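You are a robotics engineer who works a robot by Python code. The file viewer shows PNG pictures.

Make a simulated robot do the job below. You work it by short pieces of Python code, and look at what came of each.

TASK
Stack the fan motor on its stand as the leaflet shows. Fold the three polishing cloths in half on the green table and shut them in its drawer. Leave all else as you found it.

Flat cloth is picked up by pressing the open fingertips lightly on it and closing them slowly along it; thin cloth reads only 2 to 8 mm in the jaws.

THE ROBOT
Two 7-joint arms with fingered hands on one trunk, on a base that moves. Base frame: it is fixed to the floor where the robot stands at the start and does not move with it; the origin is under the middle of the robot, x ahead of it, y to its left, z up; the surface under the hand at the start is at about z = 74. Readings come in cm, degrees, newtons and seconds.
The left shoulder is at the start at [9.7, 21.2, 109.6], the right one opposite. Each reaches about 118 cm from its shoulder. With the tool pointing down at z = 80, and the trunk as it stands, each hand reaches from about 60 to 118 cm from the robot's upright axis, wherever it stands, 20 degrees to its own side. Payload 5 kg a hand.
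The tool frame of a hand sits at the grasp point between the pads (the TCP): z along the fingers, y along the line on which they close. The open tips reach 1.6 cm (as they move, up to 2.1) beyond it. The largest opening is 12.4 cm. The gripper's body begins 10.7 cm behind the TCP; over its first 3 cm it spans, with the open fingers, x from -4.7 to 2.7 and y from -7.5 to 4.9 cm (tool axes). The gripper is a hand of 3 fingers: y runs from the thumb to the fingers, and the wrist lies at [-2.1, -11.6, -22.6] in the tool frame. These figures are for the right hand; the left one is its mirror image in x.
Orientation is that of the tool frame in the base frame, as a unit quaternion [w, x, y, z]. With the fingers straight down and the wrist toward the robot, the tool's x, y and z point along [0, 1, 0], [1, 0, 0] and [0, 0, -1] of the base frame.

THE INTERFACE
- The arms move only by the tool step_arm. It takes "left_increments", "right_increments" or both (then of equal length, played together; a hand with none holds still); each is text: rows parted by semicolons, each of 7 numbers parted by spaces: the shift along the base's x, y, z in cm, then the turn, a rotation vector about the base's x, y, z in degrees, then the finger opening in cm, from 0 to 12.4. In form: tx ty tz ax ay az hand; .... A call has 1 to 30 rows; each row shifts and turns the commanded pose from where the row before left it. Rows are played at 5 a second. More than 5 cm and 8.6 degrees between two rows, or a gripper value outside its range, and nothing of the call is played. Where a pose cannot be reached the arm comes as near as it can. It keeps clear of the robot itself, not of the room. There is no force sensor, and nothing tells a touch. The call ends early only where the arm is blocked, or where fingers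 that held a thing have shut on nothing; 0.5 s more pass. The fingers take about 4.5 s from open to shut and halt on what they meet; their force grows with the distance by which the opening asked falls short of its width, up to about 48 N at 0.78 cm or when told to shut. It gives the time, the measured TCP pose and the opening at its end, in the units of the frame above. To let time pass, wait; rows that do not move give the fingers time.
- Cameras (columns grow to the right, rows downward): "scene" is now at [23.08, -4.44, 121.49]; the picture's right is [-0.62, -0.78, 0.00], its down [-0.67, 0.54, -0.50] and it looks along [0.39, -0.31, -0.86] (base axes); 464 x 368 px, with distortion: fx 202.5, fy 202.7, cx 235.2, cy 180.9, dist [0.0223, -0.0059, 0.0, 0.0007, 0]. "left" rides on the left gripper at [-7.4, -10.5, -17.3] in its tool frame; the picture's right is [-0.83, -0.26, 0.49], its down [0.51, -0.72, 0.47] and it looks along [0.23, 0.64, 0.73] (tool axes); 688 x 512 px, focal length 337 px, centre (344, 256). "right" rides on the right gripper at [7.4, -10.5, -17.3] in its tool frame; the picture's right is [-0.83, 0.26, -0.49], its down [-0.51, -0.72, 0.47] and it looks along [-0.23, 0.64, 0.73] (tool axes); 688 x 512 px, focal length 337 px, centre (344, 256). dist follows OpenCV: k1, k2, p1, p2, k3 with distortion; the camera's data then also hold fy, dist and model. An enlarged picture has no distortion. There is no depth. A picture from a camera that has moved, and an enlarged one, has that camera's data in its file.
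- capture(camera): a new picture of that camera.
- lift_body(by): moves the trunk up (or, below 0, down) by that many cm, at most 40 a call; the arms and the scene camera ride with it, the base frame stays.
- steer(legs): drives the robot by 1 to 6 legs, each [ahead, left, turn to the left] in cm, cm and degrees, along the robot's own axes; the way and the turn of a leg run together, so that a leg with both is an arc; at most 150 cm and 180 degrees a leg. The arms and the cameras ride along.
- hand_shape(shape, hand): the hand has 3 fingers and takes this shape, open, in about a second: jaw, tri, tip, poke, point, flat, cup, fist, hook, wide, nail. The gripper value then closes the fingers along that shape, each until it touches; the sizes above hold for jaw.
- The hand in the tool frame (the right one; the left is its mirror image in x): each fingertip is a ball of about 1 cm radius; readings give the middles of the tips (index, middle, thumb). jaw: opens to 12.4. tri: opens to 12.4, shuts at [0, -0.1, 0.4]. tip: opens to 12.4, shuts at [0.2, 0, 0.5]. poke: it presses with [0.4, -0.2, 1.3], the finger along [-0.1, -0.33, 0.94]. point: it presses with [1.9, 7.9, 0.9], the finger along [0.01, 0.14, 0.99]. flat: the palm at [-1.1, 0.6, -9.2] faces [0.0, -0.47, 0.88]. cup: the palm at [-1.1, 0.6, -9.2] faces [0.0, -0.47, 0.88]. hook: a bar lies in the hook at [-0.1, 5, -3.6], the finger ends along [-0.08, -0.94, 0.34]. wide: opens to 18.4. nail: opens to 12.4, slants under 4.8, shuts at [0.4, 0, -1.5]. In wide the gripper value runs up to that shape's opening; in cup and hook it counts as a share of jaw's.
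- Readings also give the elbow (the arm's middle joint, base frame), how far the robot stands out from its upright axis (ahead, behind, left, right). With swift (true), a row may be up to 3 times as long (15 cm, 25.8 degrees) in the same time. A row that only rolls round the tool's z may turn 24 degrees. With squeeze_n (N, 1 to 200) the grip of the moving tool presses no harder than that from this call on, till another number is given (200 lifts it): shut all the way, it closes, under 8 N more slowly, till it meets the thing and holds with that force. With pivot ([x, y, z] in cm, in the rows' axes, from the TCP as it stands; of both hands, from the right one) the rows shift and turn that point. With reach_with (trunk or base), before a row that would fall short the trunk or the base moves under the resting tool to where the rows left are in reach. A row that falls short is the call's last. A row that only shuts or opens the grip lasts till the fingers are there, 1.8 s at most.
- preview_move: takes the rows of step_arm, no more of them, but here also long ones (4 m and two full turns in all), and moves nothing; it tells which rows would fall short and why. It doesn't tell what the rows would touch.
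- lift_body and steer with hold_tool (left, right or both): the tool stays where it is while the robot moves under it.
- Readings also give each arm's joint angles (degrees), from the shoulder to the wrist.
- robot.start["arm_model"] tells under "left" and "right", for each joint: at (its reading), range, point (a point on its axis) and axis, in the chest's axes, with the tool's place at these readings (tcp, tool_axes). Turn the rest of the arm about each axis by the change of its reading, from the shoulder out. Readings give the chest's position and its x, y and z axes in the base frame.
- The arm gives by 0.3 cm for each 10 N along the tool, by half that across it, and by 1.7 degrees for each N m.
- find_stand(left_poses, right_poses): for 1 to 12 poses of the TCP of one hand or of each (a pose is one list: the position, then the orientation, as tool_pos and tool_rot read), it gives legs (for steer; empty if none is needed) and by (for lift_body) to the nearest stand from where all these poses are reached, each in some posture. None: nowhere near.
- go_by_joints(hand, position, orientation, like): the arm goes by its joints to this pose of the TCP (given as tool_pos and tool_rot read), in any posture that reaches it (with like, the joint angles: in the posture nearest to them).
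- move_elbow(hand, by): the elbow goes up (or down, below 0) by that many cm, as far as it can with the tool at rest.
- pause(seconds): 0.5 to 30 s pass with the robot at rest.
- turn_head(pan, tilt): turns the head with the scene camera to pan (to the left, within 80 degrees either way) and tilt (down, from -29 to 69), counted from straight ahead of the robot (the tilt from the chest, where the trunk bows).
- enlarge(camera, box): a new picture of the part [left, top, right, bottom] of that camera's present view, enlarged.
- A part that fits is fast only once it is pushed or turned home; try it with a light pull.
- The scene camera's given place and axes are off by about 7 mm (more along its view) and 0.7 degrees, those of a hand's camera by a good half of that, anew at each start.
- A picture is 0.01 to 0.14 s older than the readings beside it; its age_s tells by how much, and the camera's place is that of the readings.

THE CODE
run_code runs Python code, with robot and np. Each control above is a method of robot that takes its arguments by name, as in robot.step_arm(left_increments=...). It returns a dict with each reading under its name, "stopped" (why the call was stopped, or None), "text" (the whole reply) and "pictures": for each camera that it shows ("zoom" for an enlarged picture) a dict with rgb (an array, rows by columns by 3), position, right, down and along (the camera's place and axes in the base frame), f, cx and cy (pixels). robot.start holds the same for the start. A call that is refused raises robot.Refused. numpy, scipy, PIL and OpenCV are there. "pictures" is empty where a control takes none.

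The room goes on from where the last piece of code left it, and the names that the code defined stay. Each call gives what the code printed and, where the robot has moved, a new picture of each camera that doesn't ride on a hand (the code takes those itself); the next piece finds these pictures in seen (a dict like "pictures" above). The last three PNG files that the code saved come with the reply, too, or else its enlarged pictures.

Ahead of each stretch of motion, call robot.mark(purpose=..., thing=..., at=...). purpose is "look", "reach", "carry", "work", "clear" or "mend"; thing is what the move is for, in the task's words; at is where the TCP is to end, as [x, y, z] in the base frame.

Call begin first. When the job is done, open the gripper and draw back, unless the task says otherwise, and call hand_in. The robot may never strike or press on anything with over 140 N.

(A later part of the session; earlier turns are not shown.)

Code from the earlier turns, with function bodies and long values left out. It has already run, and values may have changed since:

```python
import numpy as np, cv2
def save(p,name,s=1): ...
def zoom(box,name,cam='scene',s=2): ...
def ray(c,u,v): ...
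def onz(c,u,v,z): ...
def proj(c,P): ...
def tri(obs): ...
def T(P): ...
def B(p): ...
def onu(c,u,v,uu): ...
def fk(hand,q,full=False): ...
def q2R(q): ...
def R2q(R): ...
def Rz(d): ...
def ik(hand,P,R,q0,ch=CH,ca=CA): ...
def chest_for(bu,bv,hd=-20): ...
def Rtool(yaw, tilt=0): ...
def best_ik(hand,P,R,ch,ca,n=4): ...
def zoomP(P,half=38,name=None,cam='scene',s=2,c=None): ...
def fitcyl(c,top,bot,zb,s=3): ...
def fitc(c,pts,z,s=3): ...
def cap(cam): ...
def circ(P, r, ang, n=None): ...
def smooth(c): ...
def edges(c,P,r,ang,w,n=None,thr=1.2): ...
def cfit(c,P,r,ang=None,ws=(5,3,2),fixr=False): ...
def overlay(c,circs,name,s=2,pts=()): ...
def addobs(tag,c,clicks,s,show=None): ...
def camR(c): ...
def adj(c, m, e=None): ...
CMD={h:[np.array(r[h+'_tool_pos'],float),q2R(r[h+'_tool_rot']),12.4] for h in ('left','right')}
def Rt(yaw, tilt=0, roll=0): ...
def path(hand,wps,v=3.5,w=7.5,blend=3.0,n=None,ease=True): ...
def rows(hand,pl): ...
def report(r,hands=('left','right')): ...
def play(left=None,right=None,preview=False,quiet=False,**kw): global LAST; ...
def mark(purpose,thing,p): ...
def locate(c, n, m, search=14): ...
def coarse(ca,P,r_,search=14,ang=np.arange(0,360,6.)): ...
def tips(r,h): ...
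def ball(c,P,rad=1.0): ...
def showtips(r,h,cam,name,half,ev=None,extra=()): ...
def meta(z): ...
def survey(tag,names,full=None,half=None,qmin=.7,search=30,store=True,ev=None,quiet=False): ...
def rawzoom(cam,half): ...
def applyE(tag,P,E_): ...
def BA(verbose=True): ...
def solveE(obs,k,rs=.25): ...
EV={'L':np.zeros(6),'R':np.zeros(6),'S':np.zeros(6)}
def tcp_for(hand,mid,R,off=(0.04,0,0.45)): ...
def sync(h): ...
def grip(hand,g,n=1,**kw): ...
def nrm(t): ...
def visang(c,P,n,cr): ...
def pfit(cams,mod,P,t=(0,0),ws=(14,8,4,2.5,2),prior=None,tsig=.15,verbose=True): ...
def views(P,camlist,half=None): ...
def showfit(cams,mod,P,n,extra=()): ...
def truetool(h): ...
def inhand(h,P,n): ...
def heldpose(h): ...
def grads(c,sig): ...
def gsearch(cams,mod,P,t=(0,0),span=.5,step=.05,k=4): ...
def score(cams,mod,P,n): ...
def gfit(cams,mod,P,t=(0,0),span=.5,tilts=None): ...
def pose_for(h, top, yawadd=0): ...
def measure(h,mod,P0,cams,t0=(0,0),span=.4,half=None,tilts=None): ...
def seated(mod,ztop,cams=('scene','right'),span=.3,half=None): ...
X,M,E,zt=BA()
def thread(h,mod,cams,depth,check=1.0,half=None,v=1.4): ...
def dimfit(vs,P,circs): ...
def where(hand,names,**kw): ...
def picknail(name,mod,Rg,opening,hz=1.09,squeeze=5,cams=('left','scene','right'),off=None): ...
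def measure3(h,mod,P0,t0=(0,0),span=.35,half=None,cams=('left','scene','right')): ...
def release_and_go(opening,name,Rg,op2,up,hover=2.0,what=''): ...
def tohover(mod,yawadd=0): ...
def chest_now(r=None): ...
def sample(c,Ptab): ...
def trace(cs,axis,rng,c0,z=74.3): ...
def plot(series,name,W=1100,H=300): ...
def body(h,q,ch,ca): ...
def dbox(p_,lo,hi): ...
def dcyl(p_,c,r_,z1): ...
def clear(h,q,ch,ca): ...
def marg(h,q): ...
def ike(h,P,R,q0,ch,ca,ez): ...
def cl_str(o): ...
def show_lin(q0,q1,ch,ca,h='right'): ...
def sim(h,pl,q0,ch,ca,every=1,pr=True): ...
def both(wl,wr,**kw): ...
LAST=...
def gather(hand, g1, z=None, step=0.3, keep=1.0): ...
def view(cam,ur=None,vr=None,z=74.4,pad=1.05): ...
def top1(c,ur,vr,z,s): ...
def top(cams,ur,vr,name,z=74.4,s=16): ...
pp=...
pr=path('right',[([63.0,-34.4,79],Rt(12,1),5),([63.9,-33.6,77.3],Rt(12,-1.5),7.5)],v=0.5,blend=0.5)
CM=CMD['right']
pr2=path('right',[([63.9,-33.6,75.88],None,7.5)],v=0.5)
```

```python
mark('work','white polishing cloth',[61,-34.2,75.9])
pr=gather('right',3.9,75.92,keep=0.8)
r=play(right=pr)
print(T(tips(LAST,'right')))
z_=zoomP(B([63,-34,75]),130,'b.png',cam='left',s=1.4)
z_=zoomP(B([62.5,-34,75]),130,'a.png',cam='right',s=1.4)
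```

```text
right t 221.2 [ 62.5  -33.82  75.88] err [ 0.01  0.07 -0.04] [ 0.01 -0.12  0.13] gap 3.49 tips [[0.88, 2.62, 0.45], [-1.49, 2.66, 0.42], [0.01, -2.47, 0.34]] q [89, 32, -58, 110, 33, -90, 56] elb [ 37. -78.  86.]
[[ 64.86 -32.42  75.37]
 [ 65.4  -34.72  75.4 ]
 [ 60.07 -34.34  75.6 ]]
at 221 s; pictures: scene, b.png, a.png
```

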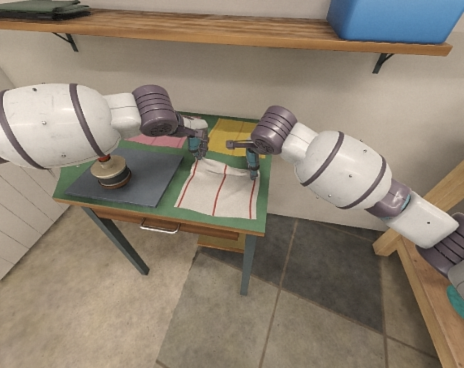

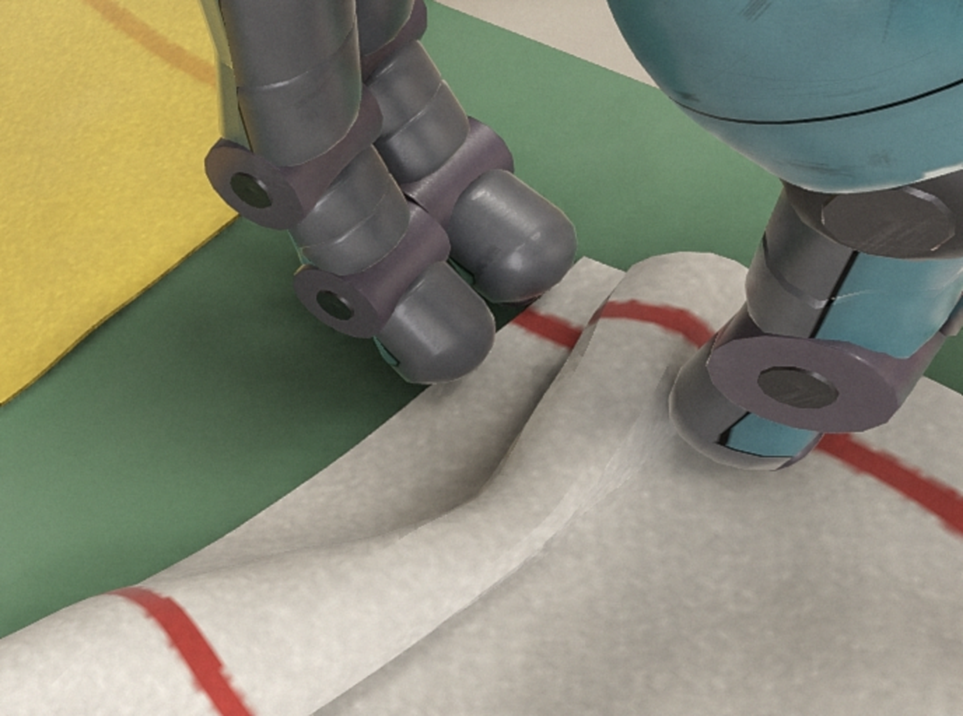

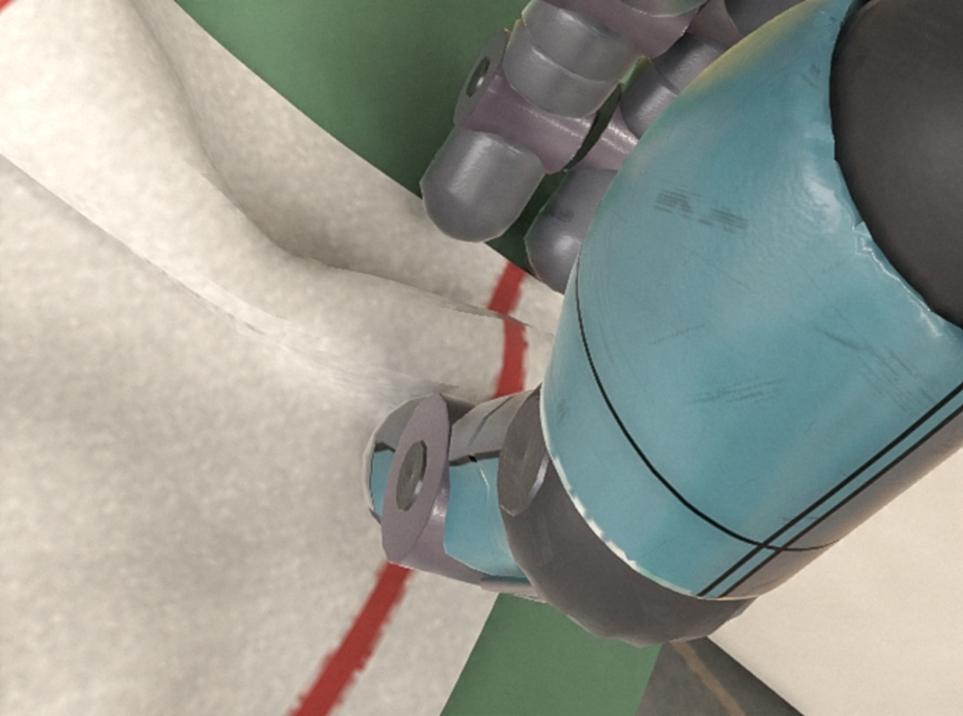

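```python
pr=gather('right',0,75.87,keep=0.6)
r=play(right=pr,quiet=True)
r=grip('right',0,2,squeeze_n=20)
print(T(tips(LAST,'right')))
z_=zoomP(B([61.5,-34,75]),130,'b.png',cam='left',s=1.4)
top(['scene','left','right'],(39,72),(-41,-10),'a.png',s=15)
```

```text
right t 226.1 [ 61.35 -34.08  75.94] err [-0.    0.06  0.07] [ 0.01 -0.12  0.13] gap 1.19 tips [[0.77, 1.22, 0.3], [-1.63, 1.31, 0.24], [0.04, -0.59, -0.01]] q [89, 33, -58, 112, 33, -91, 57] elb [ 37. -78.  86.]
[[ 62.37 -33.08  75.61]
 [ 62.96 -35.4   75.67]
 [ 60.76 -34.17  75.96]]
at 226 s; pictures: scene, b.png, a.png
```

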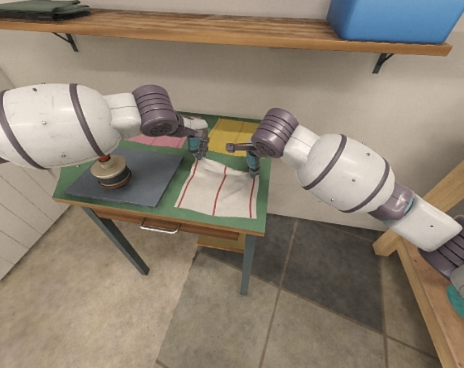

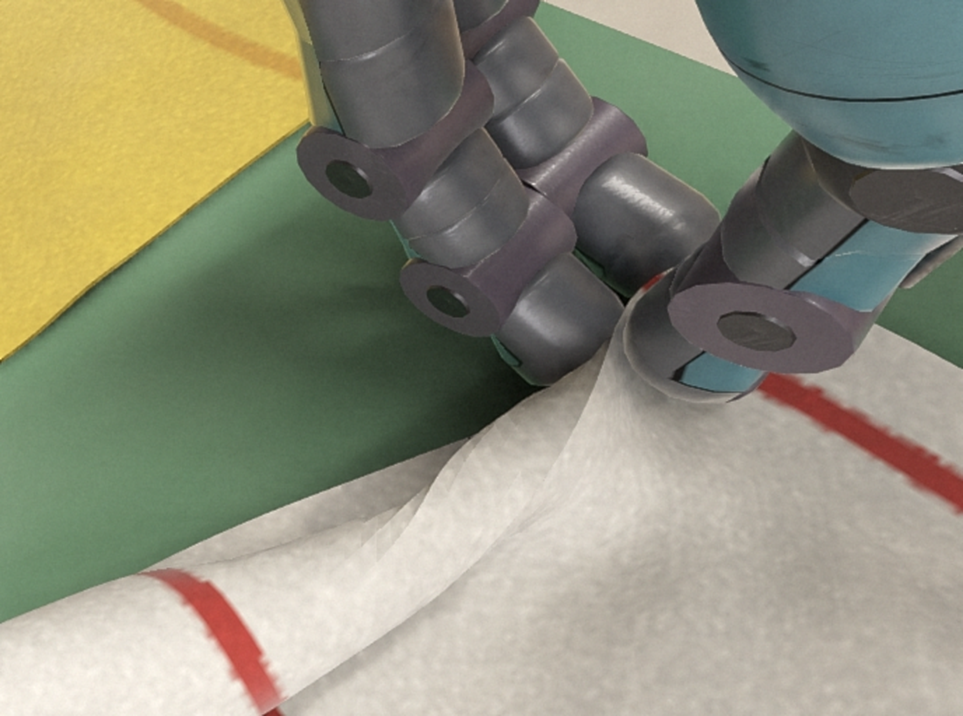

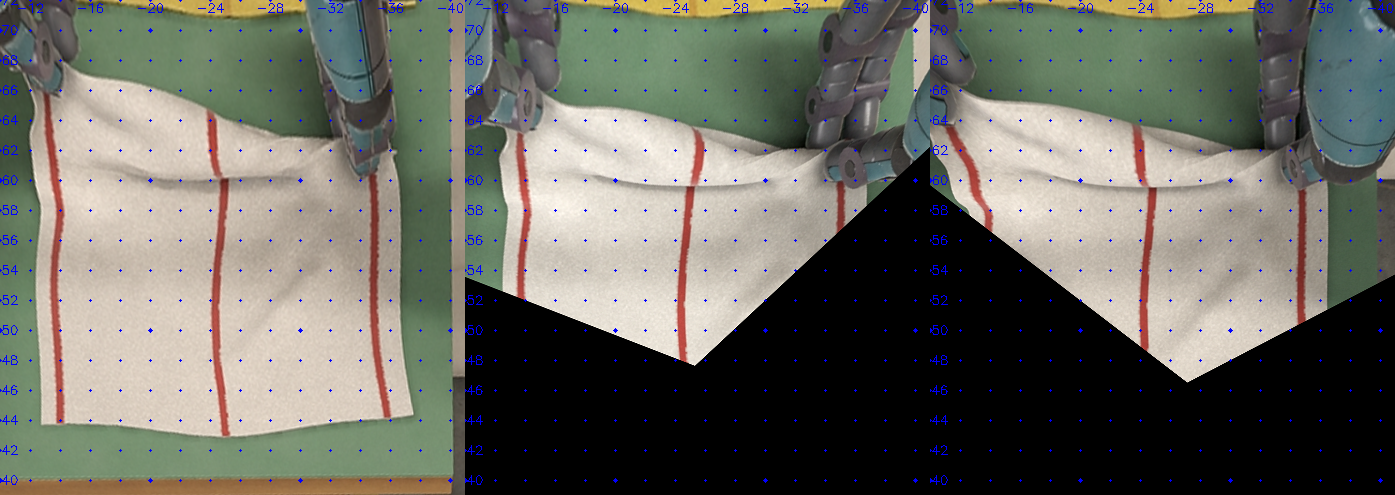

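```python
mark('work','white polishing cloth',[47.8,-15.3,77.3])
ch,ca=chest_now()
pp=both([([60.0,-15.9,82],Rt(-6,8),0),([56,-15.7,83],Rt(-6,14),0),([51,-15.5,81.3],Rt(-6,20),0),([47.9,-15.3,77.6],Rt(-6,24),0)],
        [([60.6,-34.2,79.3],Rt(12,5),0),([57.5,-34.4,81],Rt(12,13),0),([53.8,-34.6,80],Rt(12,20),0),([51.4,-34.8,77.9],Rt(12,24),0)],v=1.1,blend=1.2)
for h in pp: sim(h,pp[h],LAST[h+'_joint angles'],ch,ca,pr=False)
r=play(**pp)
top(['scene','left','right'],(38,68),(-41,-10),'a.png',s=15)
save(cap('left'),'b.png',1.4); save(cap('right'),'c.png',1.4)
```

```text
left {'shelf': (18.8, 'hand'), 'wall': (36.6, 'hand'), 'motor': (10.6, 'fore'), 'table': (5.5, 'thumb')} [101.  67. -88. 137.   8. -57.  79.] e0.0
right {'shelf': (19.3, 'wrist'), 'wall': (35.6, 'hand'), 'motor': (30.9, 'cam'), 'table': (5.8, 'thumb')} [ 80.  39. -66. 135.  -1. -91.  70.] e0.0
left t 229.8 [ 47.91 -15.31  77.59] err [ 0.01 -0.01 -0.01] [0.12 0.07 0.22] gap 0.43 tips [[-0.75, 1.27, 0.53], [1.69, 0.61, 0.11], [-0.04, -0.76, 0.14]] q [101, 67, -88, 137, 8, -58, 79] elb [  5.  26. 100.]
right t 229.8 [ 51.44 -34.78  77.93] err [0.04 0.02 0.03] [-0.07  0.25  0.2 ] gap 0.68 tips [[0.82, 1.18, 0.41], [-1.51, 0.86, 0.19], [0.04, -0.59, -0.01]] q [80, 39, -66, 135, 0, -90, 70] elb [ 31. -84.  82.]
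at 230 s; pictures: scene, a.png, b.png, c.png
```

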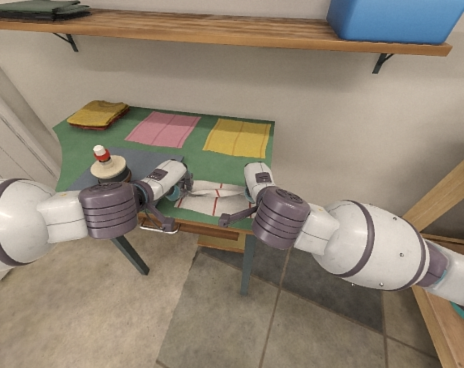

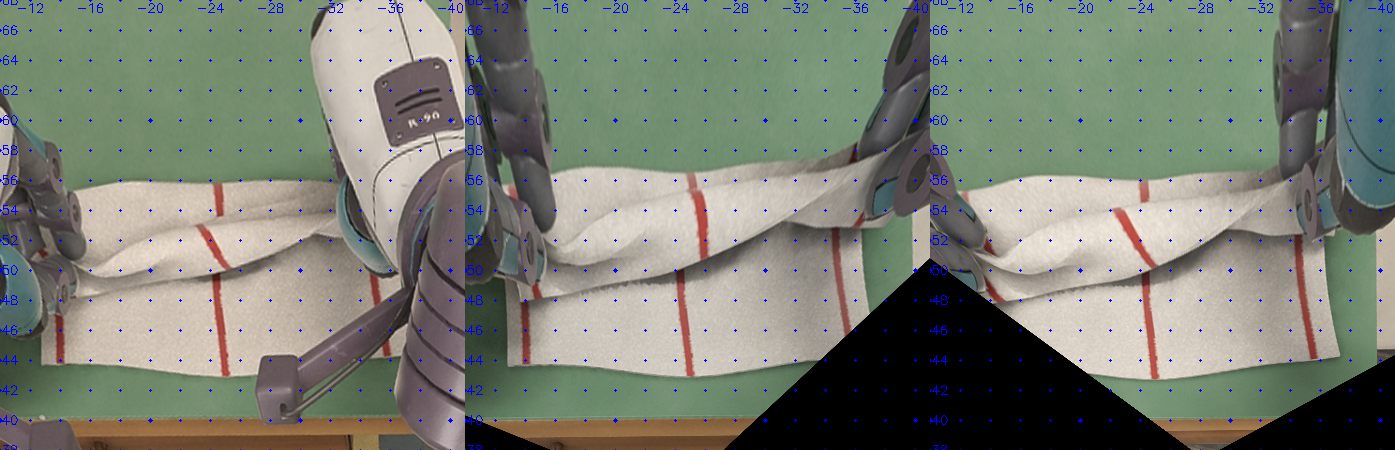

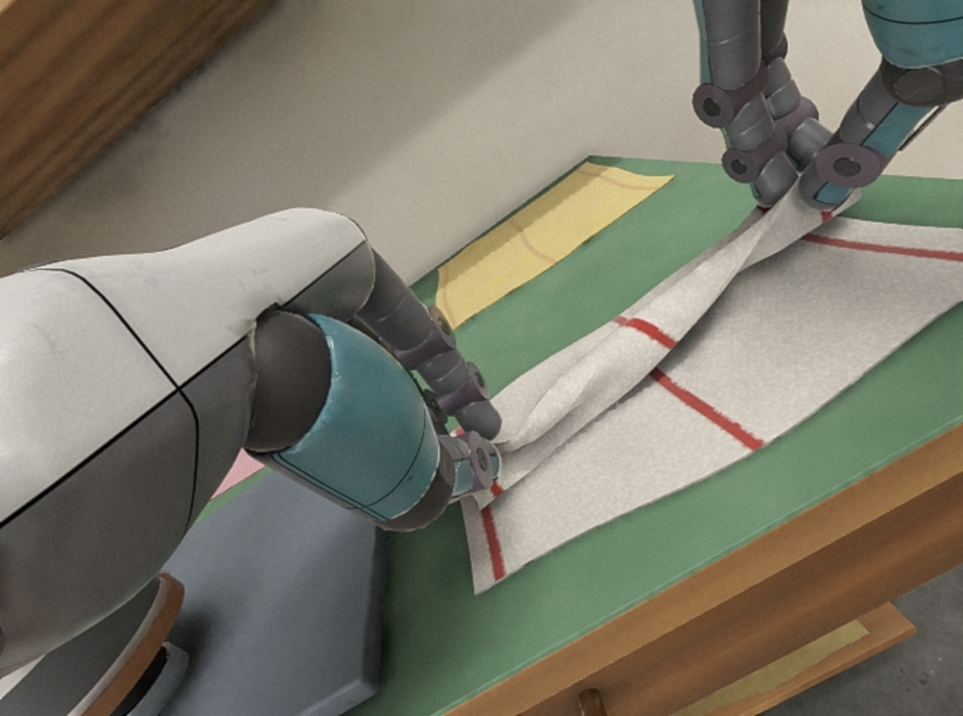

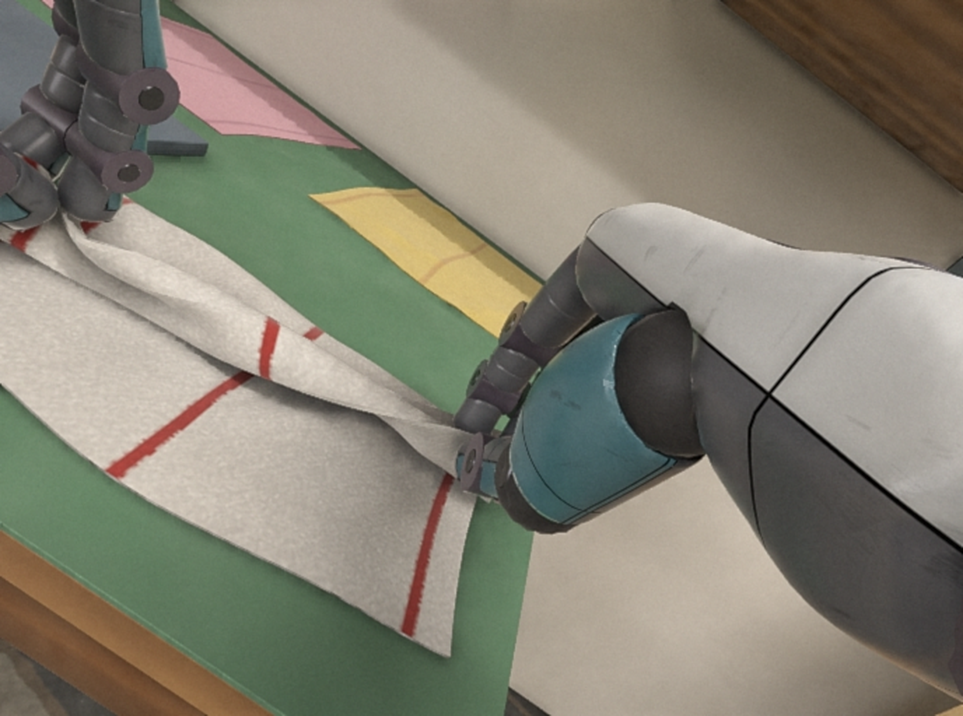

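```python
mark('clear','white polishing cloth',[47,-15.3,83])
pp=both([([47.3,-15.3,77.9],Rt(-6,22),3.0),([46.8,-15.3,79.5],Rt(-6,16),5.5),([47.5,-15.3,83],Rt(-6,6),6.5)],
        [([50.6,-34.8,78.2],Rt(12,22),3.0),([49.8,-34.8,79.8],Rt(12,16),5.5),([49.5,-34.8,83],Rt(12,6),6.5)],v=0.9,w=2,blend=0.5)
print(len(pp['left']))
r=play(**pp)
top(['scene','left','right'],(38,62),(-41,-10),'a.png',s=15)
save(cap('left'),'b.png',1.4); save(cap('right'),'c.png',1.4)
```

```text
10
left t 232.2 [ 47.48 -15.33  82.96] err [-0.02 -0.03 -0.04] [-0.12 -0.01  0.13] gap 5.33 tips [[-0.8, 3.82, 0.48], [1.55, 3.85, 0.43], [0.0, -3.91, 0.36]] q [115, 64, -86, 134, 45, -67, 64] elb [ 10.  25. 105.]
right t 232.2 [ 49.48 -34.76  83.05] err [-0.02  0.04  0.05] [0.25 0.31 0.3 ] gap 5.18 tips [[0.76, 3.69, 0.47], [-1.67, 3.72, 0.54], [-0.04, -3.89, 0.44]] q [87, 34, -56, 133, 28, -104, 66] elb [ 36. -80.  85.]
at 232 s; pictures: scene, a.png, b.png, c.png
```

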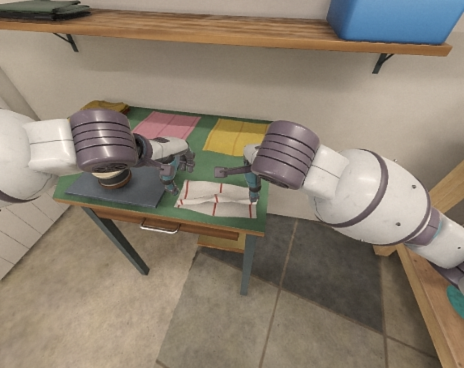

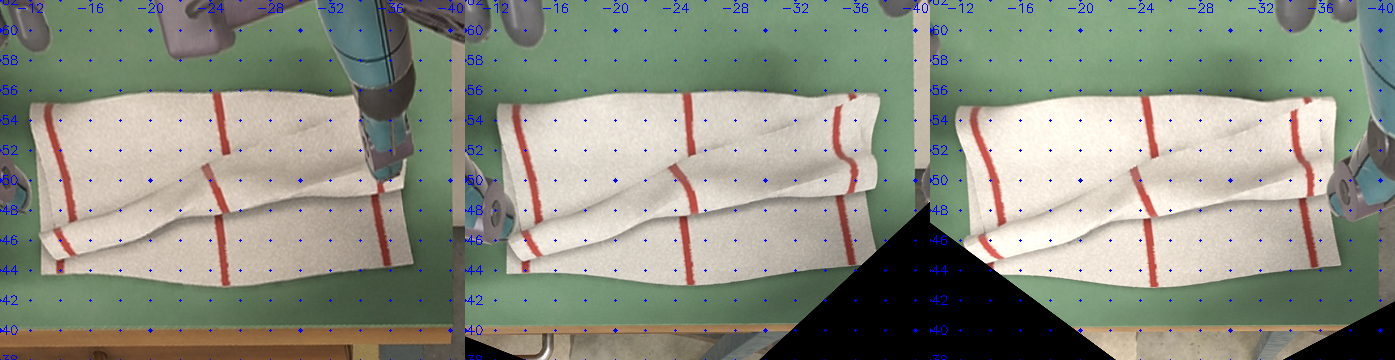

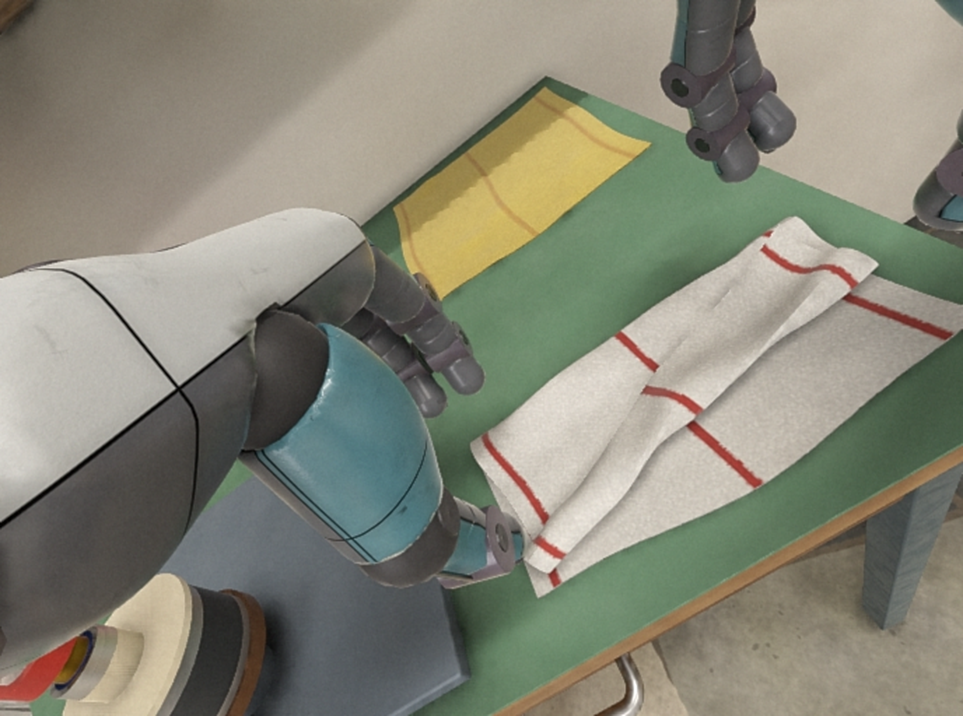

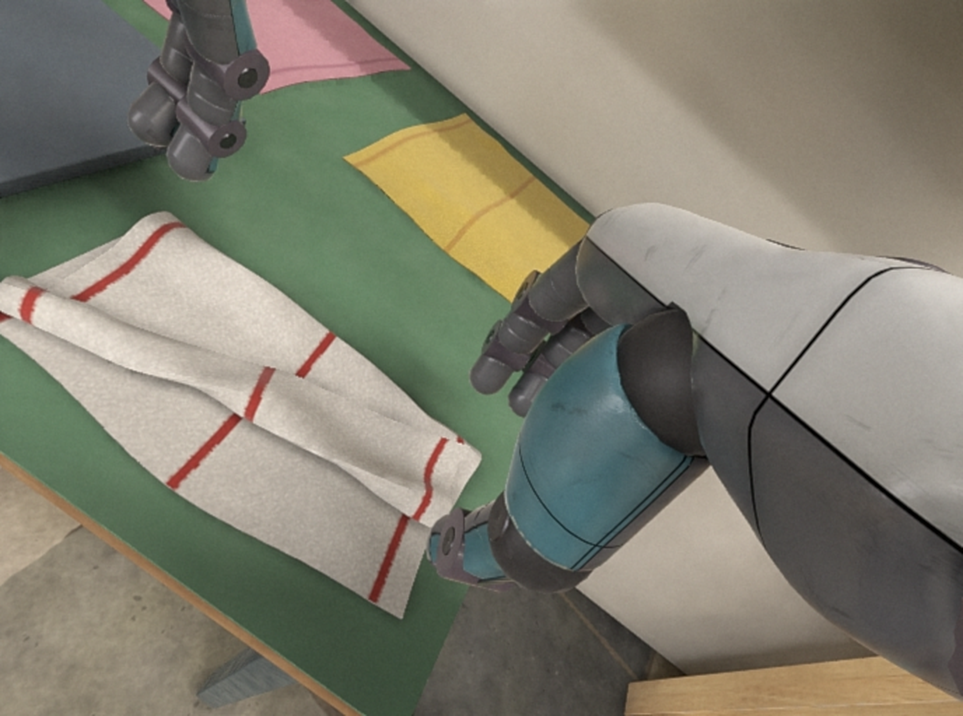

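```python
za=adj(zoomP(B([51,-33,75]),95,'a.png',cam='left',s=1.5),M['L'],EV['L'])
zb=adj(zoomP(B([51,-33,75]),130,'b.png',cam='right',s=1.5),M['R'],EV['R'])
zc=adj(zoomP(B([48,-17,75]),110,'c.png',cam='left',s=1.5),M['L'],EV['L'])
```

```text
at 232 s; pictures: a.png, b.png, c.png
```

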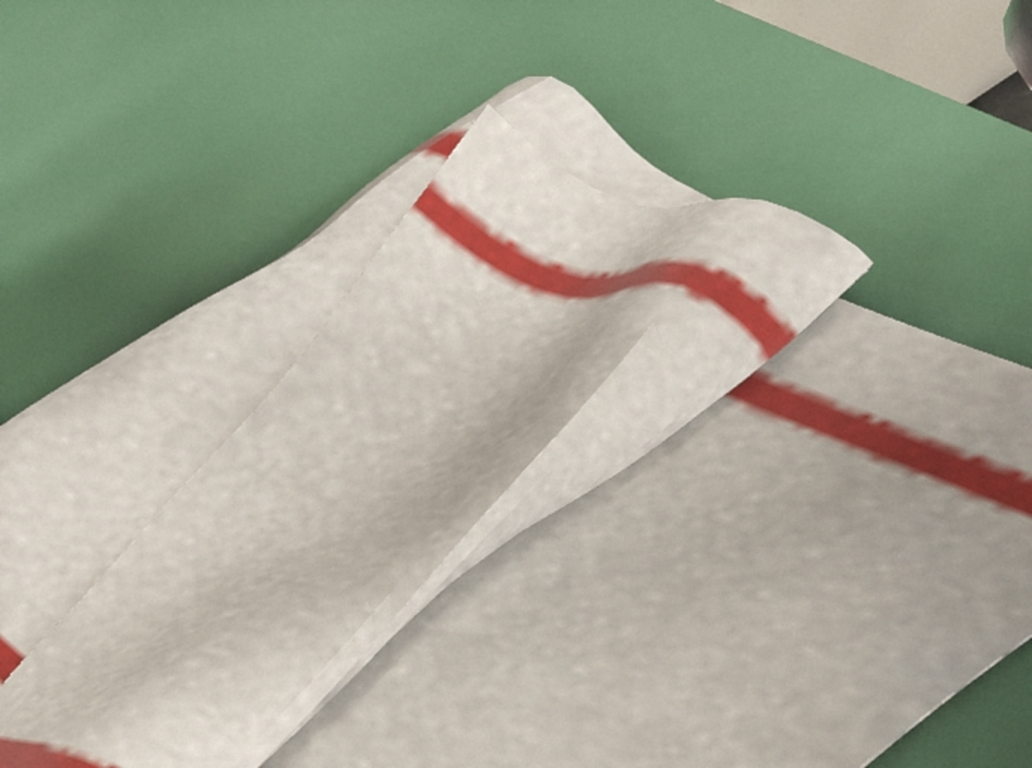

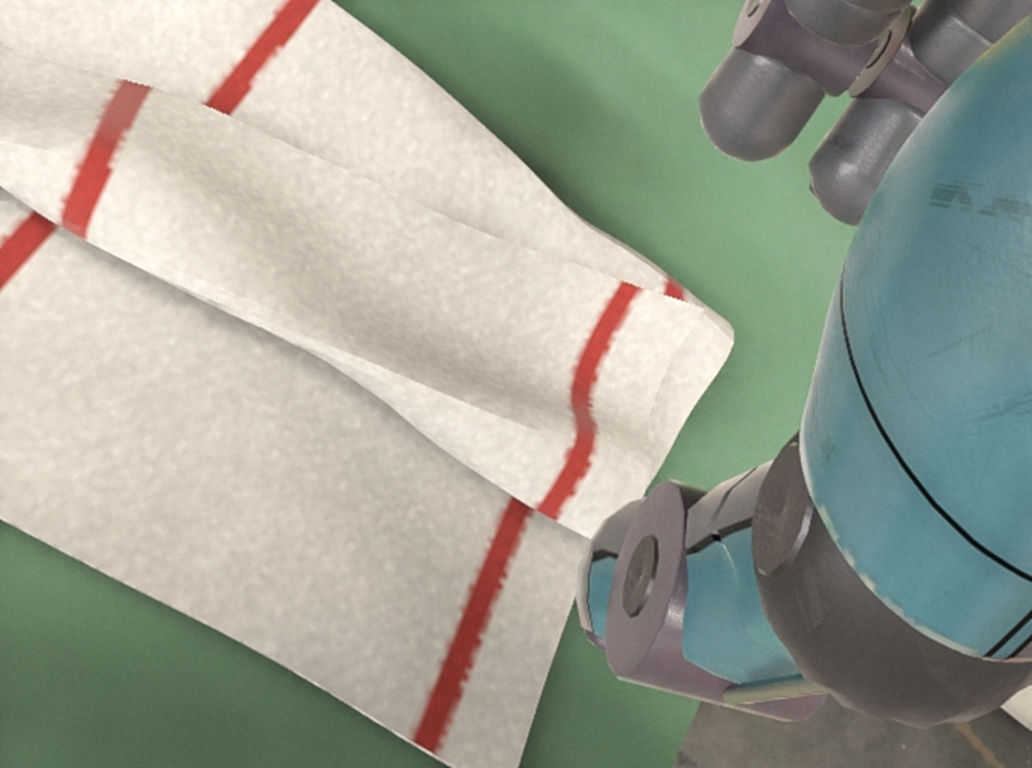

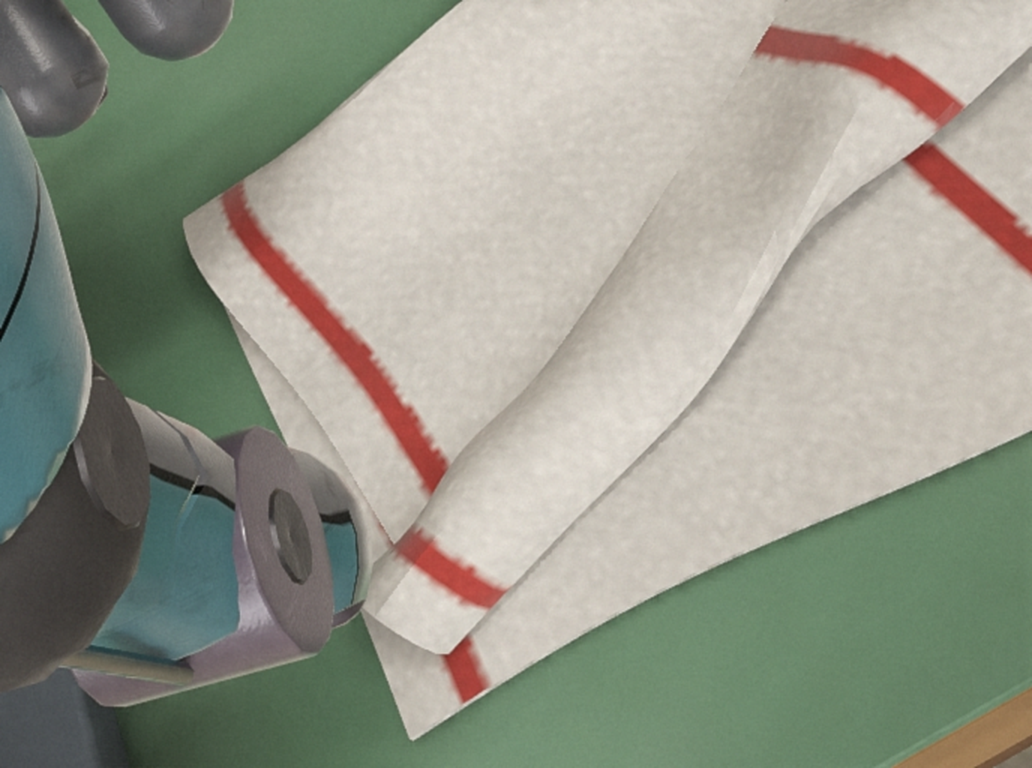

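```python
for n_,(a_,b_) in dict(corner=((489,105),(704,307)),stripe_end=((423,195),(630,285)),crease_stripe=((440,140),(675,283)),valley=((590,287),(583,385)),hump=((680,274),(585,440)),loop=((783,346),(548,512)),bottom=((745,385),(520,503)),creaseR=((548,78),(733,335))).items():
    P_,e_=tri([(za,a_[0]/1.5,a_[1]/1.5),(zb,b_[0]/1.5,b_[1]/1.5)]); print(n_,T(P_),e_)
for n_,(a_,b_) in dict(midedge=((765,40),(137,83)),midloop=((950,115),(73,228))).items():
    P_,e_=tri([(zc,a_[0]/1.5,a_[1]/1.5),(zb,b_[0]/1.5,b_[1]/1.5)]); print(n_,T(P_),e_)
zd=adj(zoomP(B([48,-16,75]),100,'a.png',cam='right',s=1.5),M['R'],EV['R'])
ze=adj(zoomP(B([49,-24,75]),50,'b.png',cam='scene',s=2.2),M['S'])
```

```text
corner [ 54.06 -35.55  76.26] [0.04, 0.04]
stripe_end [ 53.44 -33.95  76.09] [0.07, 0.07]
crease_stripe [ 54.08 -34.74  76.23] [0.03, 0.03]
valley [ 50.95 -34.35  75.59] [0.07, 0.07]
hump [ 49.9  -34.9   75.99] [0.05, 0.05]
loop [ 48.6  -35.16  75.28] [0.04, 0.04]
bottom [ 48.63 -34.68  74.87] [0.06, 0.06]
creaseR [ 54.05 -36.46  76.09] [0.0, 0.0]
midedge [ 50.46 -23.69  75.11] [0.03, 0.03]
midloop [ 47.2  -25.11  75.47] [0.05, 0.05]
at 232 s; pictures: a.png, b.png
```

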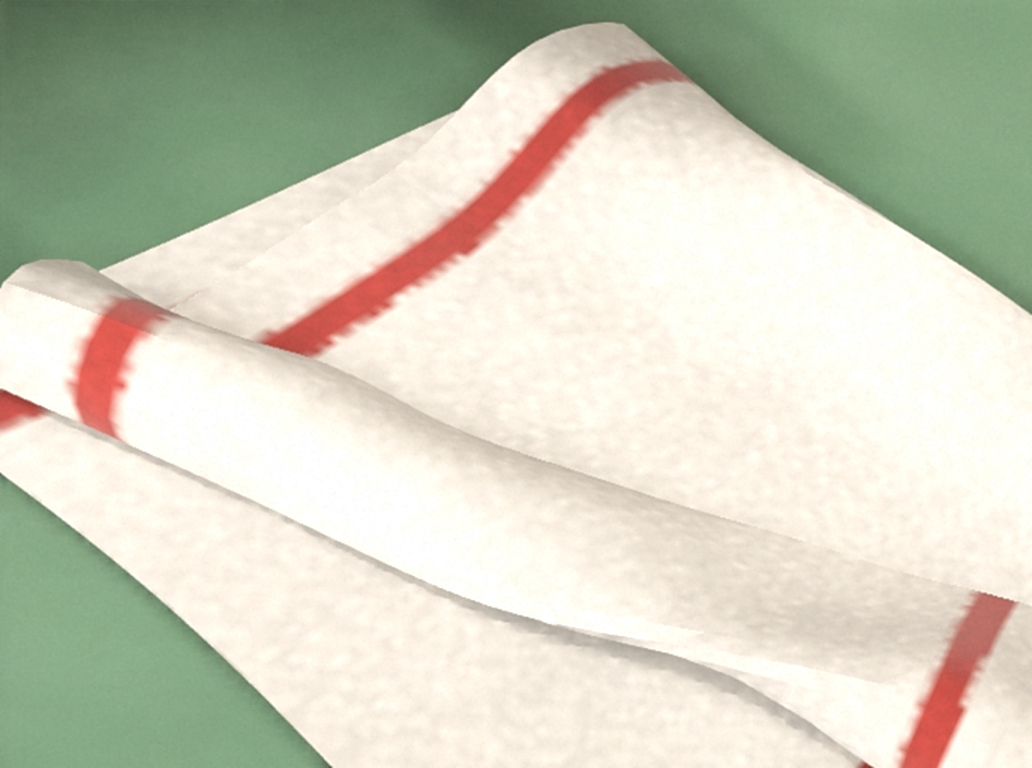

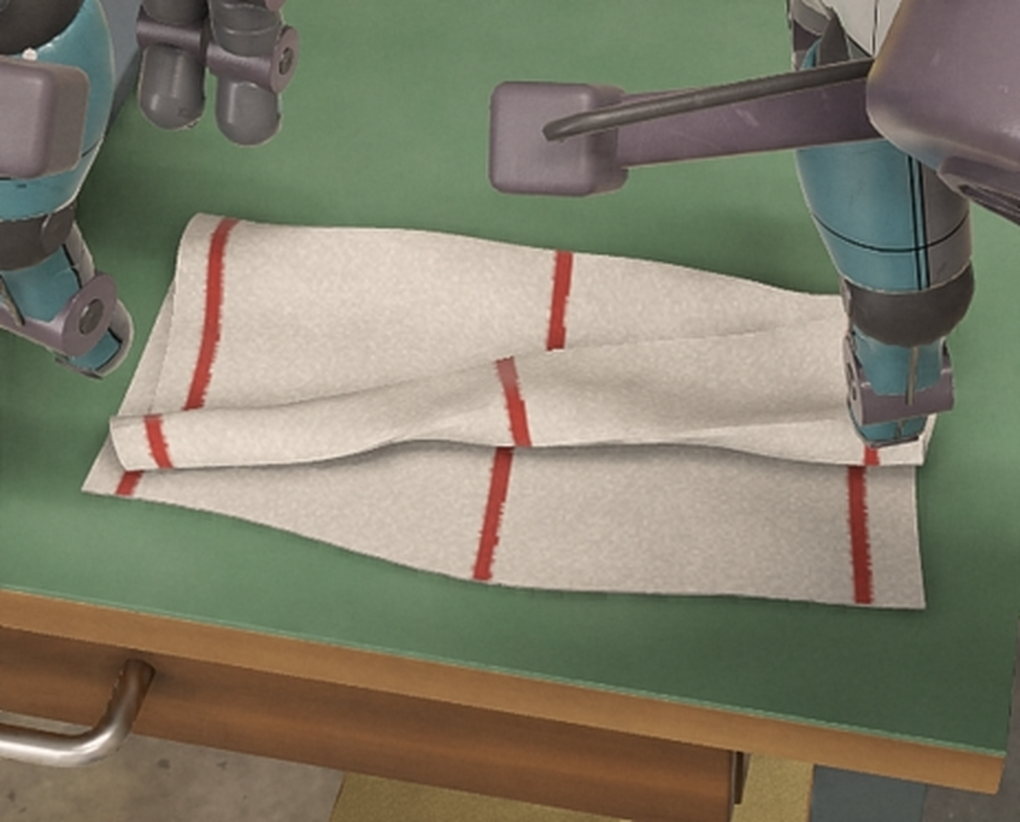

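```python
FB=dict(left=0.88,right=1.28)
def fing(h,u_,v_,zb,R2,g):
    # TCP so that the middle of the two fingertips is at (u,v), their bottom at zb
    sx=1 if h=='right' else -1
    return np.array([u_,v_,zb+FB[h]])-T(R2@np.array([-0.38*sx,g/2+0.93,0.48]))
RLs,RRs=Rt(-10,-10),Rt(20,-9); g=6.5
wl=[(fing('left',50.5,-16.3,77.5,RLs,g),RLs,g),(fing('left',49.6,-16.3,75.0,RLs,g),RLs,g),(fing('left',48.5,-16.3,74.85,RLs,g),RLs,g),(fing('left',46.0,-16.2,74.85,RLs,g),RLs,g)]
wr=[(fing('right',54.4,-32.0,78,RRs,g),RRs,g),(fing('right',53.9,-32.0,75.4,RRs,g),RRs,g),(fing('right',51.8,-32.3,75.0,RRs,g),RRs,g),(fing('right',48.3,-32.9,74.9,RRs,g),RRs,g)]
pp=both(wl,wr,v=0.9,w=4,blend=0.4)
ch,ca=chest_now()
for h in pp: sim(h,pp[h],LAST[h+'_joint angles'],ch,ca,pr=False)
r=play(**pp,preview=True)
```

```text
left {'shelf': (26.9, 'hand'), 'wall': (49.2, 'hand'), 'motor': (14.3, 'hand'), 'table': (6.4, 'hand')} [114.  62. -89. 132.  57. -71.  56.] e0.0
right {'shelf': (24.0, 'hand'), 'wall': (45.3, 'hand'), 'motor': (31.5, 'hand'), 'table': (6.9, 'hand')} [  84.   33.  -57.  130.   39. -105.   61.] e0.0
15 every row is in reach
left fingertips at the last pose, as now bent (base frame): [[37.0, -31.9, 75.7], [38.2, -29.8, 75.7], [30.4, -27.2, 77.2]]
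right fingertips at the last pose, as now bent (base frame): [[34.0, -46.2, 76.2], [34.0, -48.6, 76.2], [25.8, -47.0, 77.6]]
at 232 s; pictures: scene
```

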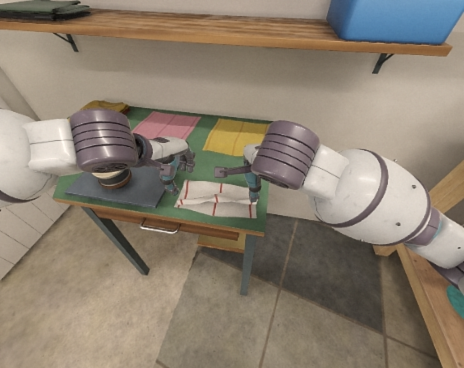

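```python
mark('mend','white polishing cloth',wr[-1][0])
r=play(**pp)
top(['scene','left','right'],(38,62),(-41,-10),'a.png',s=15)
zoomP(B([48,-33,75]),130,'b.png',cam='left',s=1.3); zoomP(B([46,-17,75]),130,'c.png',cam='right',s=1.3)
```

```text
left t 235.7 [ 41.99 -15.92  76.88] err [ 0.02 -0.05 -0.05] [-0.05 -0.33 -0.03] gap 6.19 tips [[-0.74, 4.2, 0.5], [1.69, 4.21, 0.52], [-0.07, -4.37, 0.44]] q [114, 62, -89, 132, 57, -70, 56] elb [ 11.  25. 104.]
right t 235.7 [ 44.31 -33.89  77.37] err [-0.05  0.04  0.06] [-0.02 -0.18  0.01] gap 6.19 tips [[0.81, 4.16, 0.48], [-1.52, 4.17, 0.55], [0.05, -4.23, 0.34]] q [84, 33, -57, 130, 39, -105, 61] elb [ 35. -79.  83.]
at 236 s; pictures: scene, a.png, b.png, c.png
```

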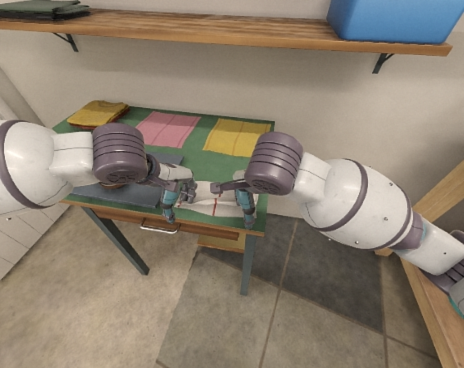

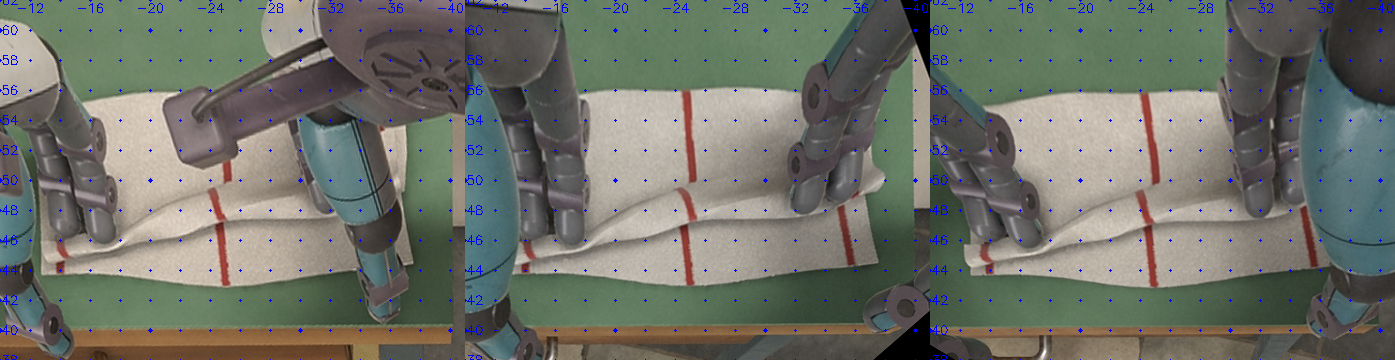

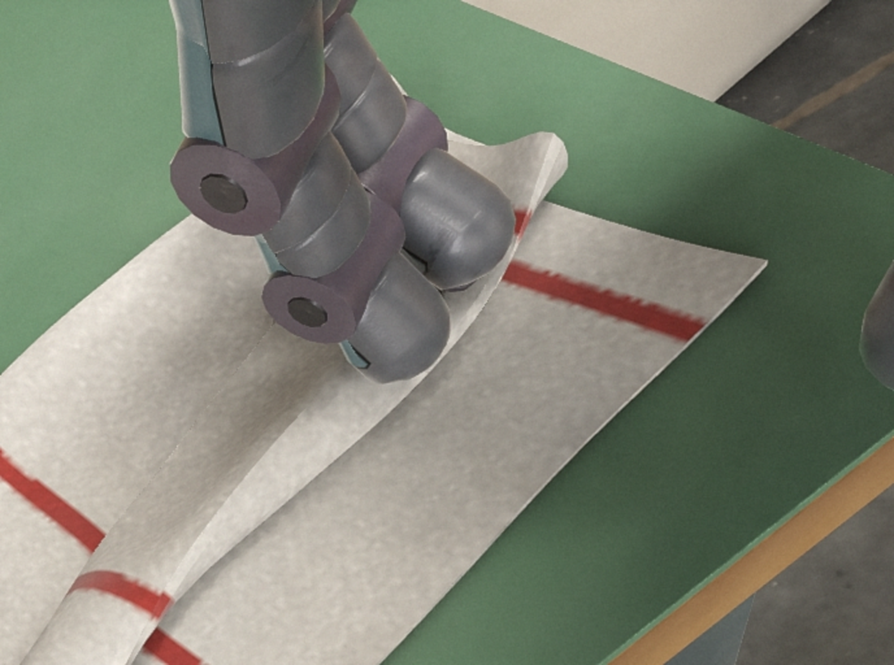

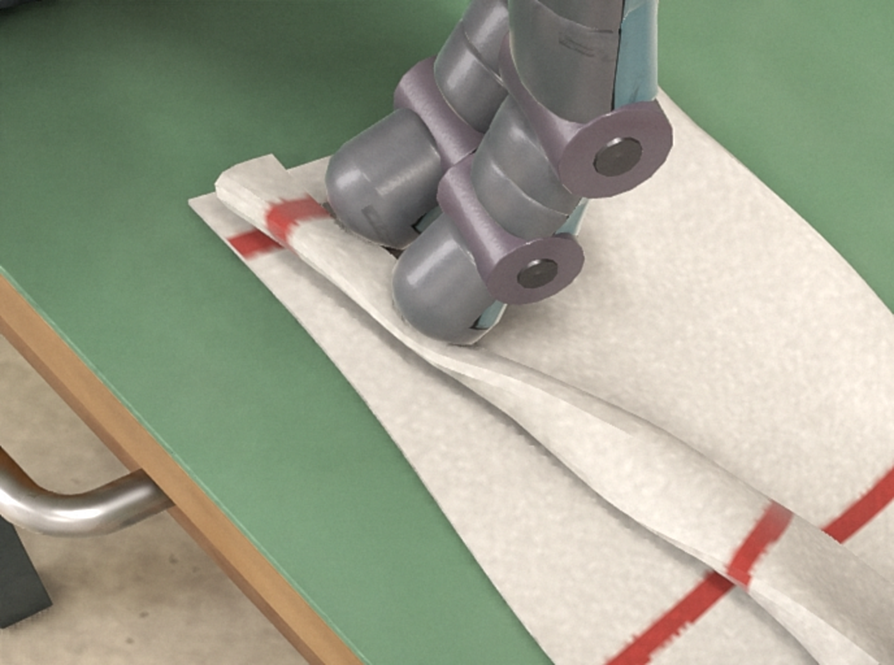

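```python
wl=[(fing('left',44.0,-16.0,74.75,RLs,g),RLs,g),(fing('left',42.0,-15.8,74.65,RLs,g),RLs,g)]
wr=[(fing('right',46.0,-33.3,74.8,RRs,g),RRs,g),(fing('right',43.5,-33.7,74.7,RRs,g),RRs,g)]
pp=both(wl,wr,v=0.6,w=4,blend=0.4)
mark('mend','white polishing cloth',wr[-1][0])
r=play(**pp)
top(['scene','left','right'],(38,62),(-41,-10),'a.png',s=15)
zoomP(B([45,-33,75]),130,'b.png',cam='left',s=1.3); zoomP(B([44,-17,75]),130,'c.png',cam='right',s=1.3)
```

```text
left t 238.0 [ 37.98 -15.49  76.72] err [ 0.02 -0.02 -0.01] [ 0.04 -0.41 -0.03] gap 6.19 tips [[-0.74, 4.2, 0.5], [1.69, 4.21, 0.52], [-0.07, -4.37, 0.44]] q [114, 65, -90, 138, 55, -71, 58] elb [  8.  26. 105.]
right t 238.0 [ 39.52 -34.73  77.21] err [-0.04  0.    0.1 ] [-0.02 -0.18  0.01] gap 6.19 tips [[0.81, 4.16, 0.48], [-1.52, 4.17, 0.55], [0.05, -4.23, 0.34]] q [85, 35, -61, 137, 40, -106, 68] elb [ 35. -80.  84.]
at 238 s; pictures: scene, a.png, b.png, c.png
```

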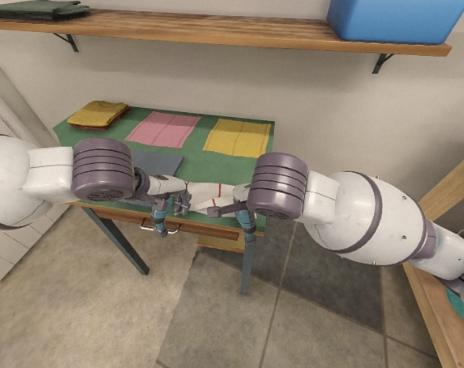

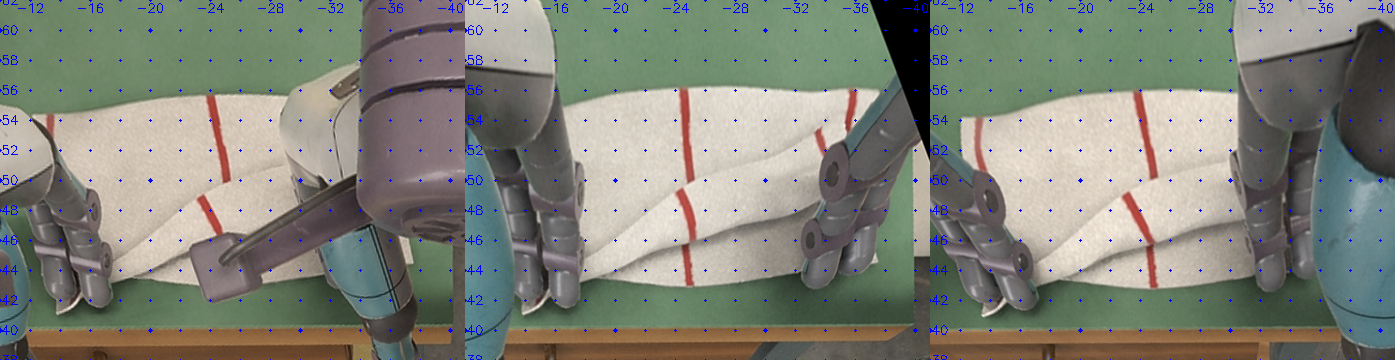

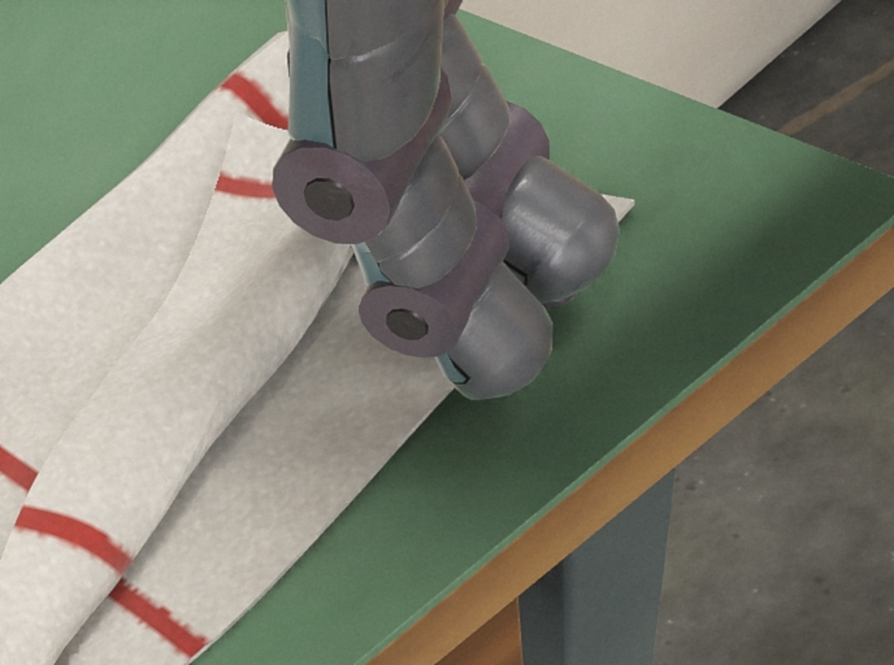

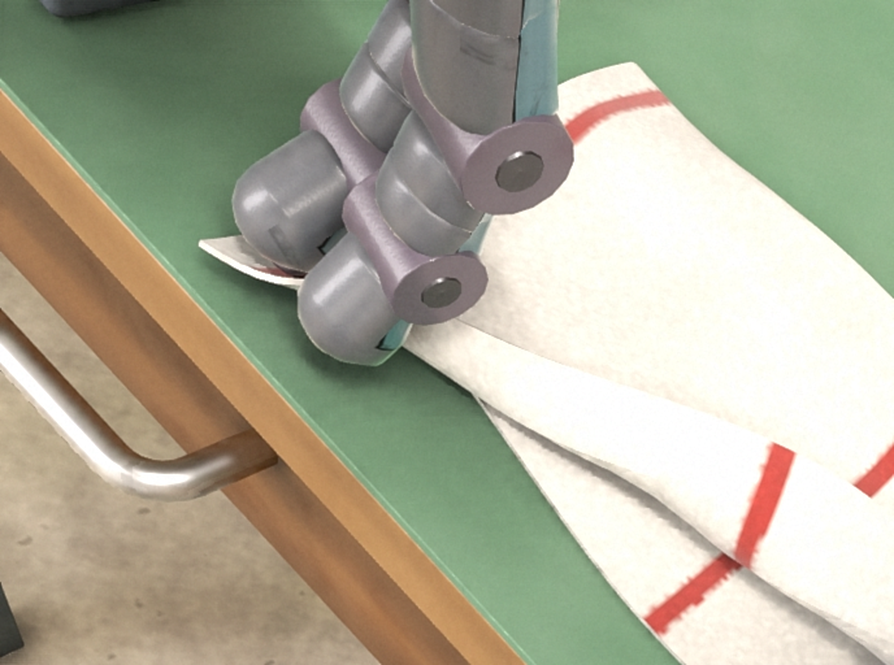

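```python
mark('mend','white polishing cloth',[53.5,-15.5,76])
RLc,RRc=Rt(-8,-1),Rt(14,-1)
pp=both([(T(CMD['left'][0])+[0.3,0,3],None,6),([51.5,-15.0,80.5],RLc,5)],[(T(CMD['right'][0])+[0.3,0,3],None,5.5),([53,-34,80.8],RRc,4)],v=2.2,blend=1.5)
r=play(**pp)
top(['scene','left','right'],(38,62),(-41,-10),'a.png',s=15,z=75.2)
za=adj(zoomP(B([52,-33,75]),110,'b.png',cam='left',s=1.5),M['L'],EV['L'])
zb=adj(zoomP(B([52,-16,75]),130,'c.png',cam='right',s=1.5),M['R'],EV['R'])
```

```text
left t 240.4 [ 51.57 -15.07  80.49] err [ 0.07 -0.07 -0.01] [0.23 0.19 0.16] gap 5.0 tips [[-0.92, 3.48, 0.54], [1.56, 3.54, 0.51], [0.06, -3.6, 0.41]] q [116, 58, -86, 124, 54, -66, 55] elb [ 14.  23. 105.]
right t 240.4 [ 53.   -33.97  80.9 ] err [0.   0.03 0.1 ] [-0.03  0.22  0.16] gap 4.0 tips [[0.78, 2.94, 0.56], [-1.6, 3.02, 0.6], [0.0, -2.97, 0.36]] q [95, 36, -63, 124, 38, -97, 66] elb [ 38. -81.  90.]
at 240 s; pictures: scene, a.png, b.png, c.png
```

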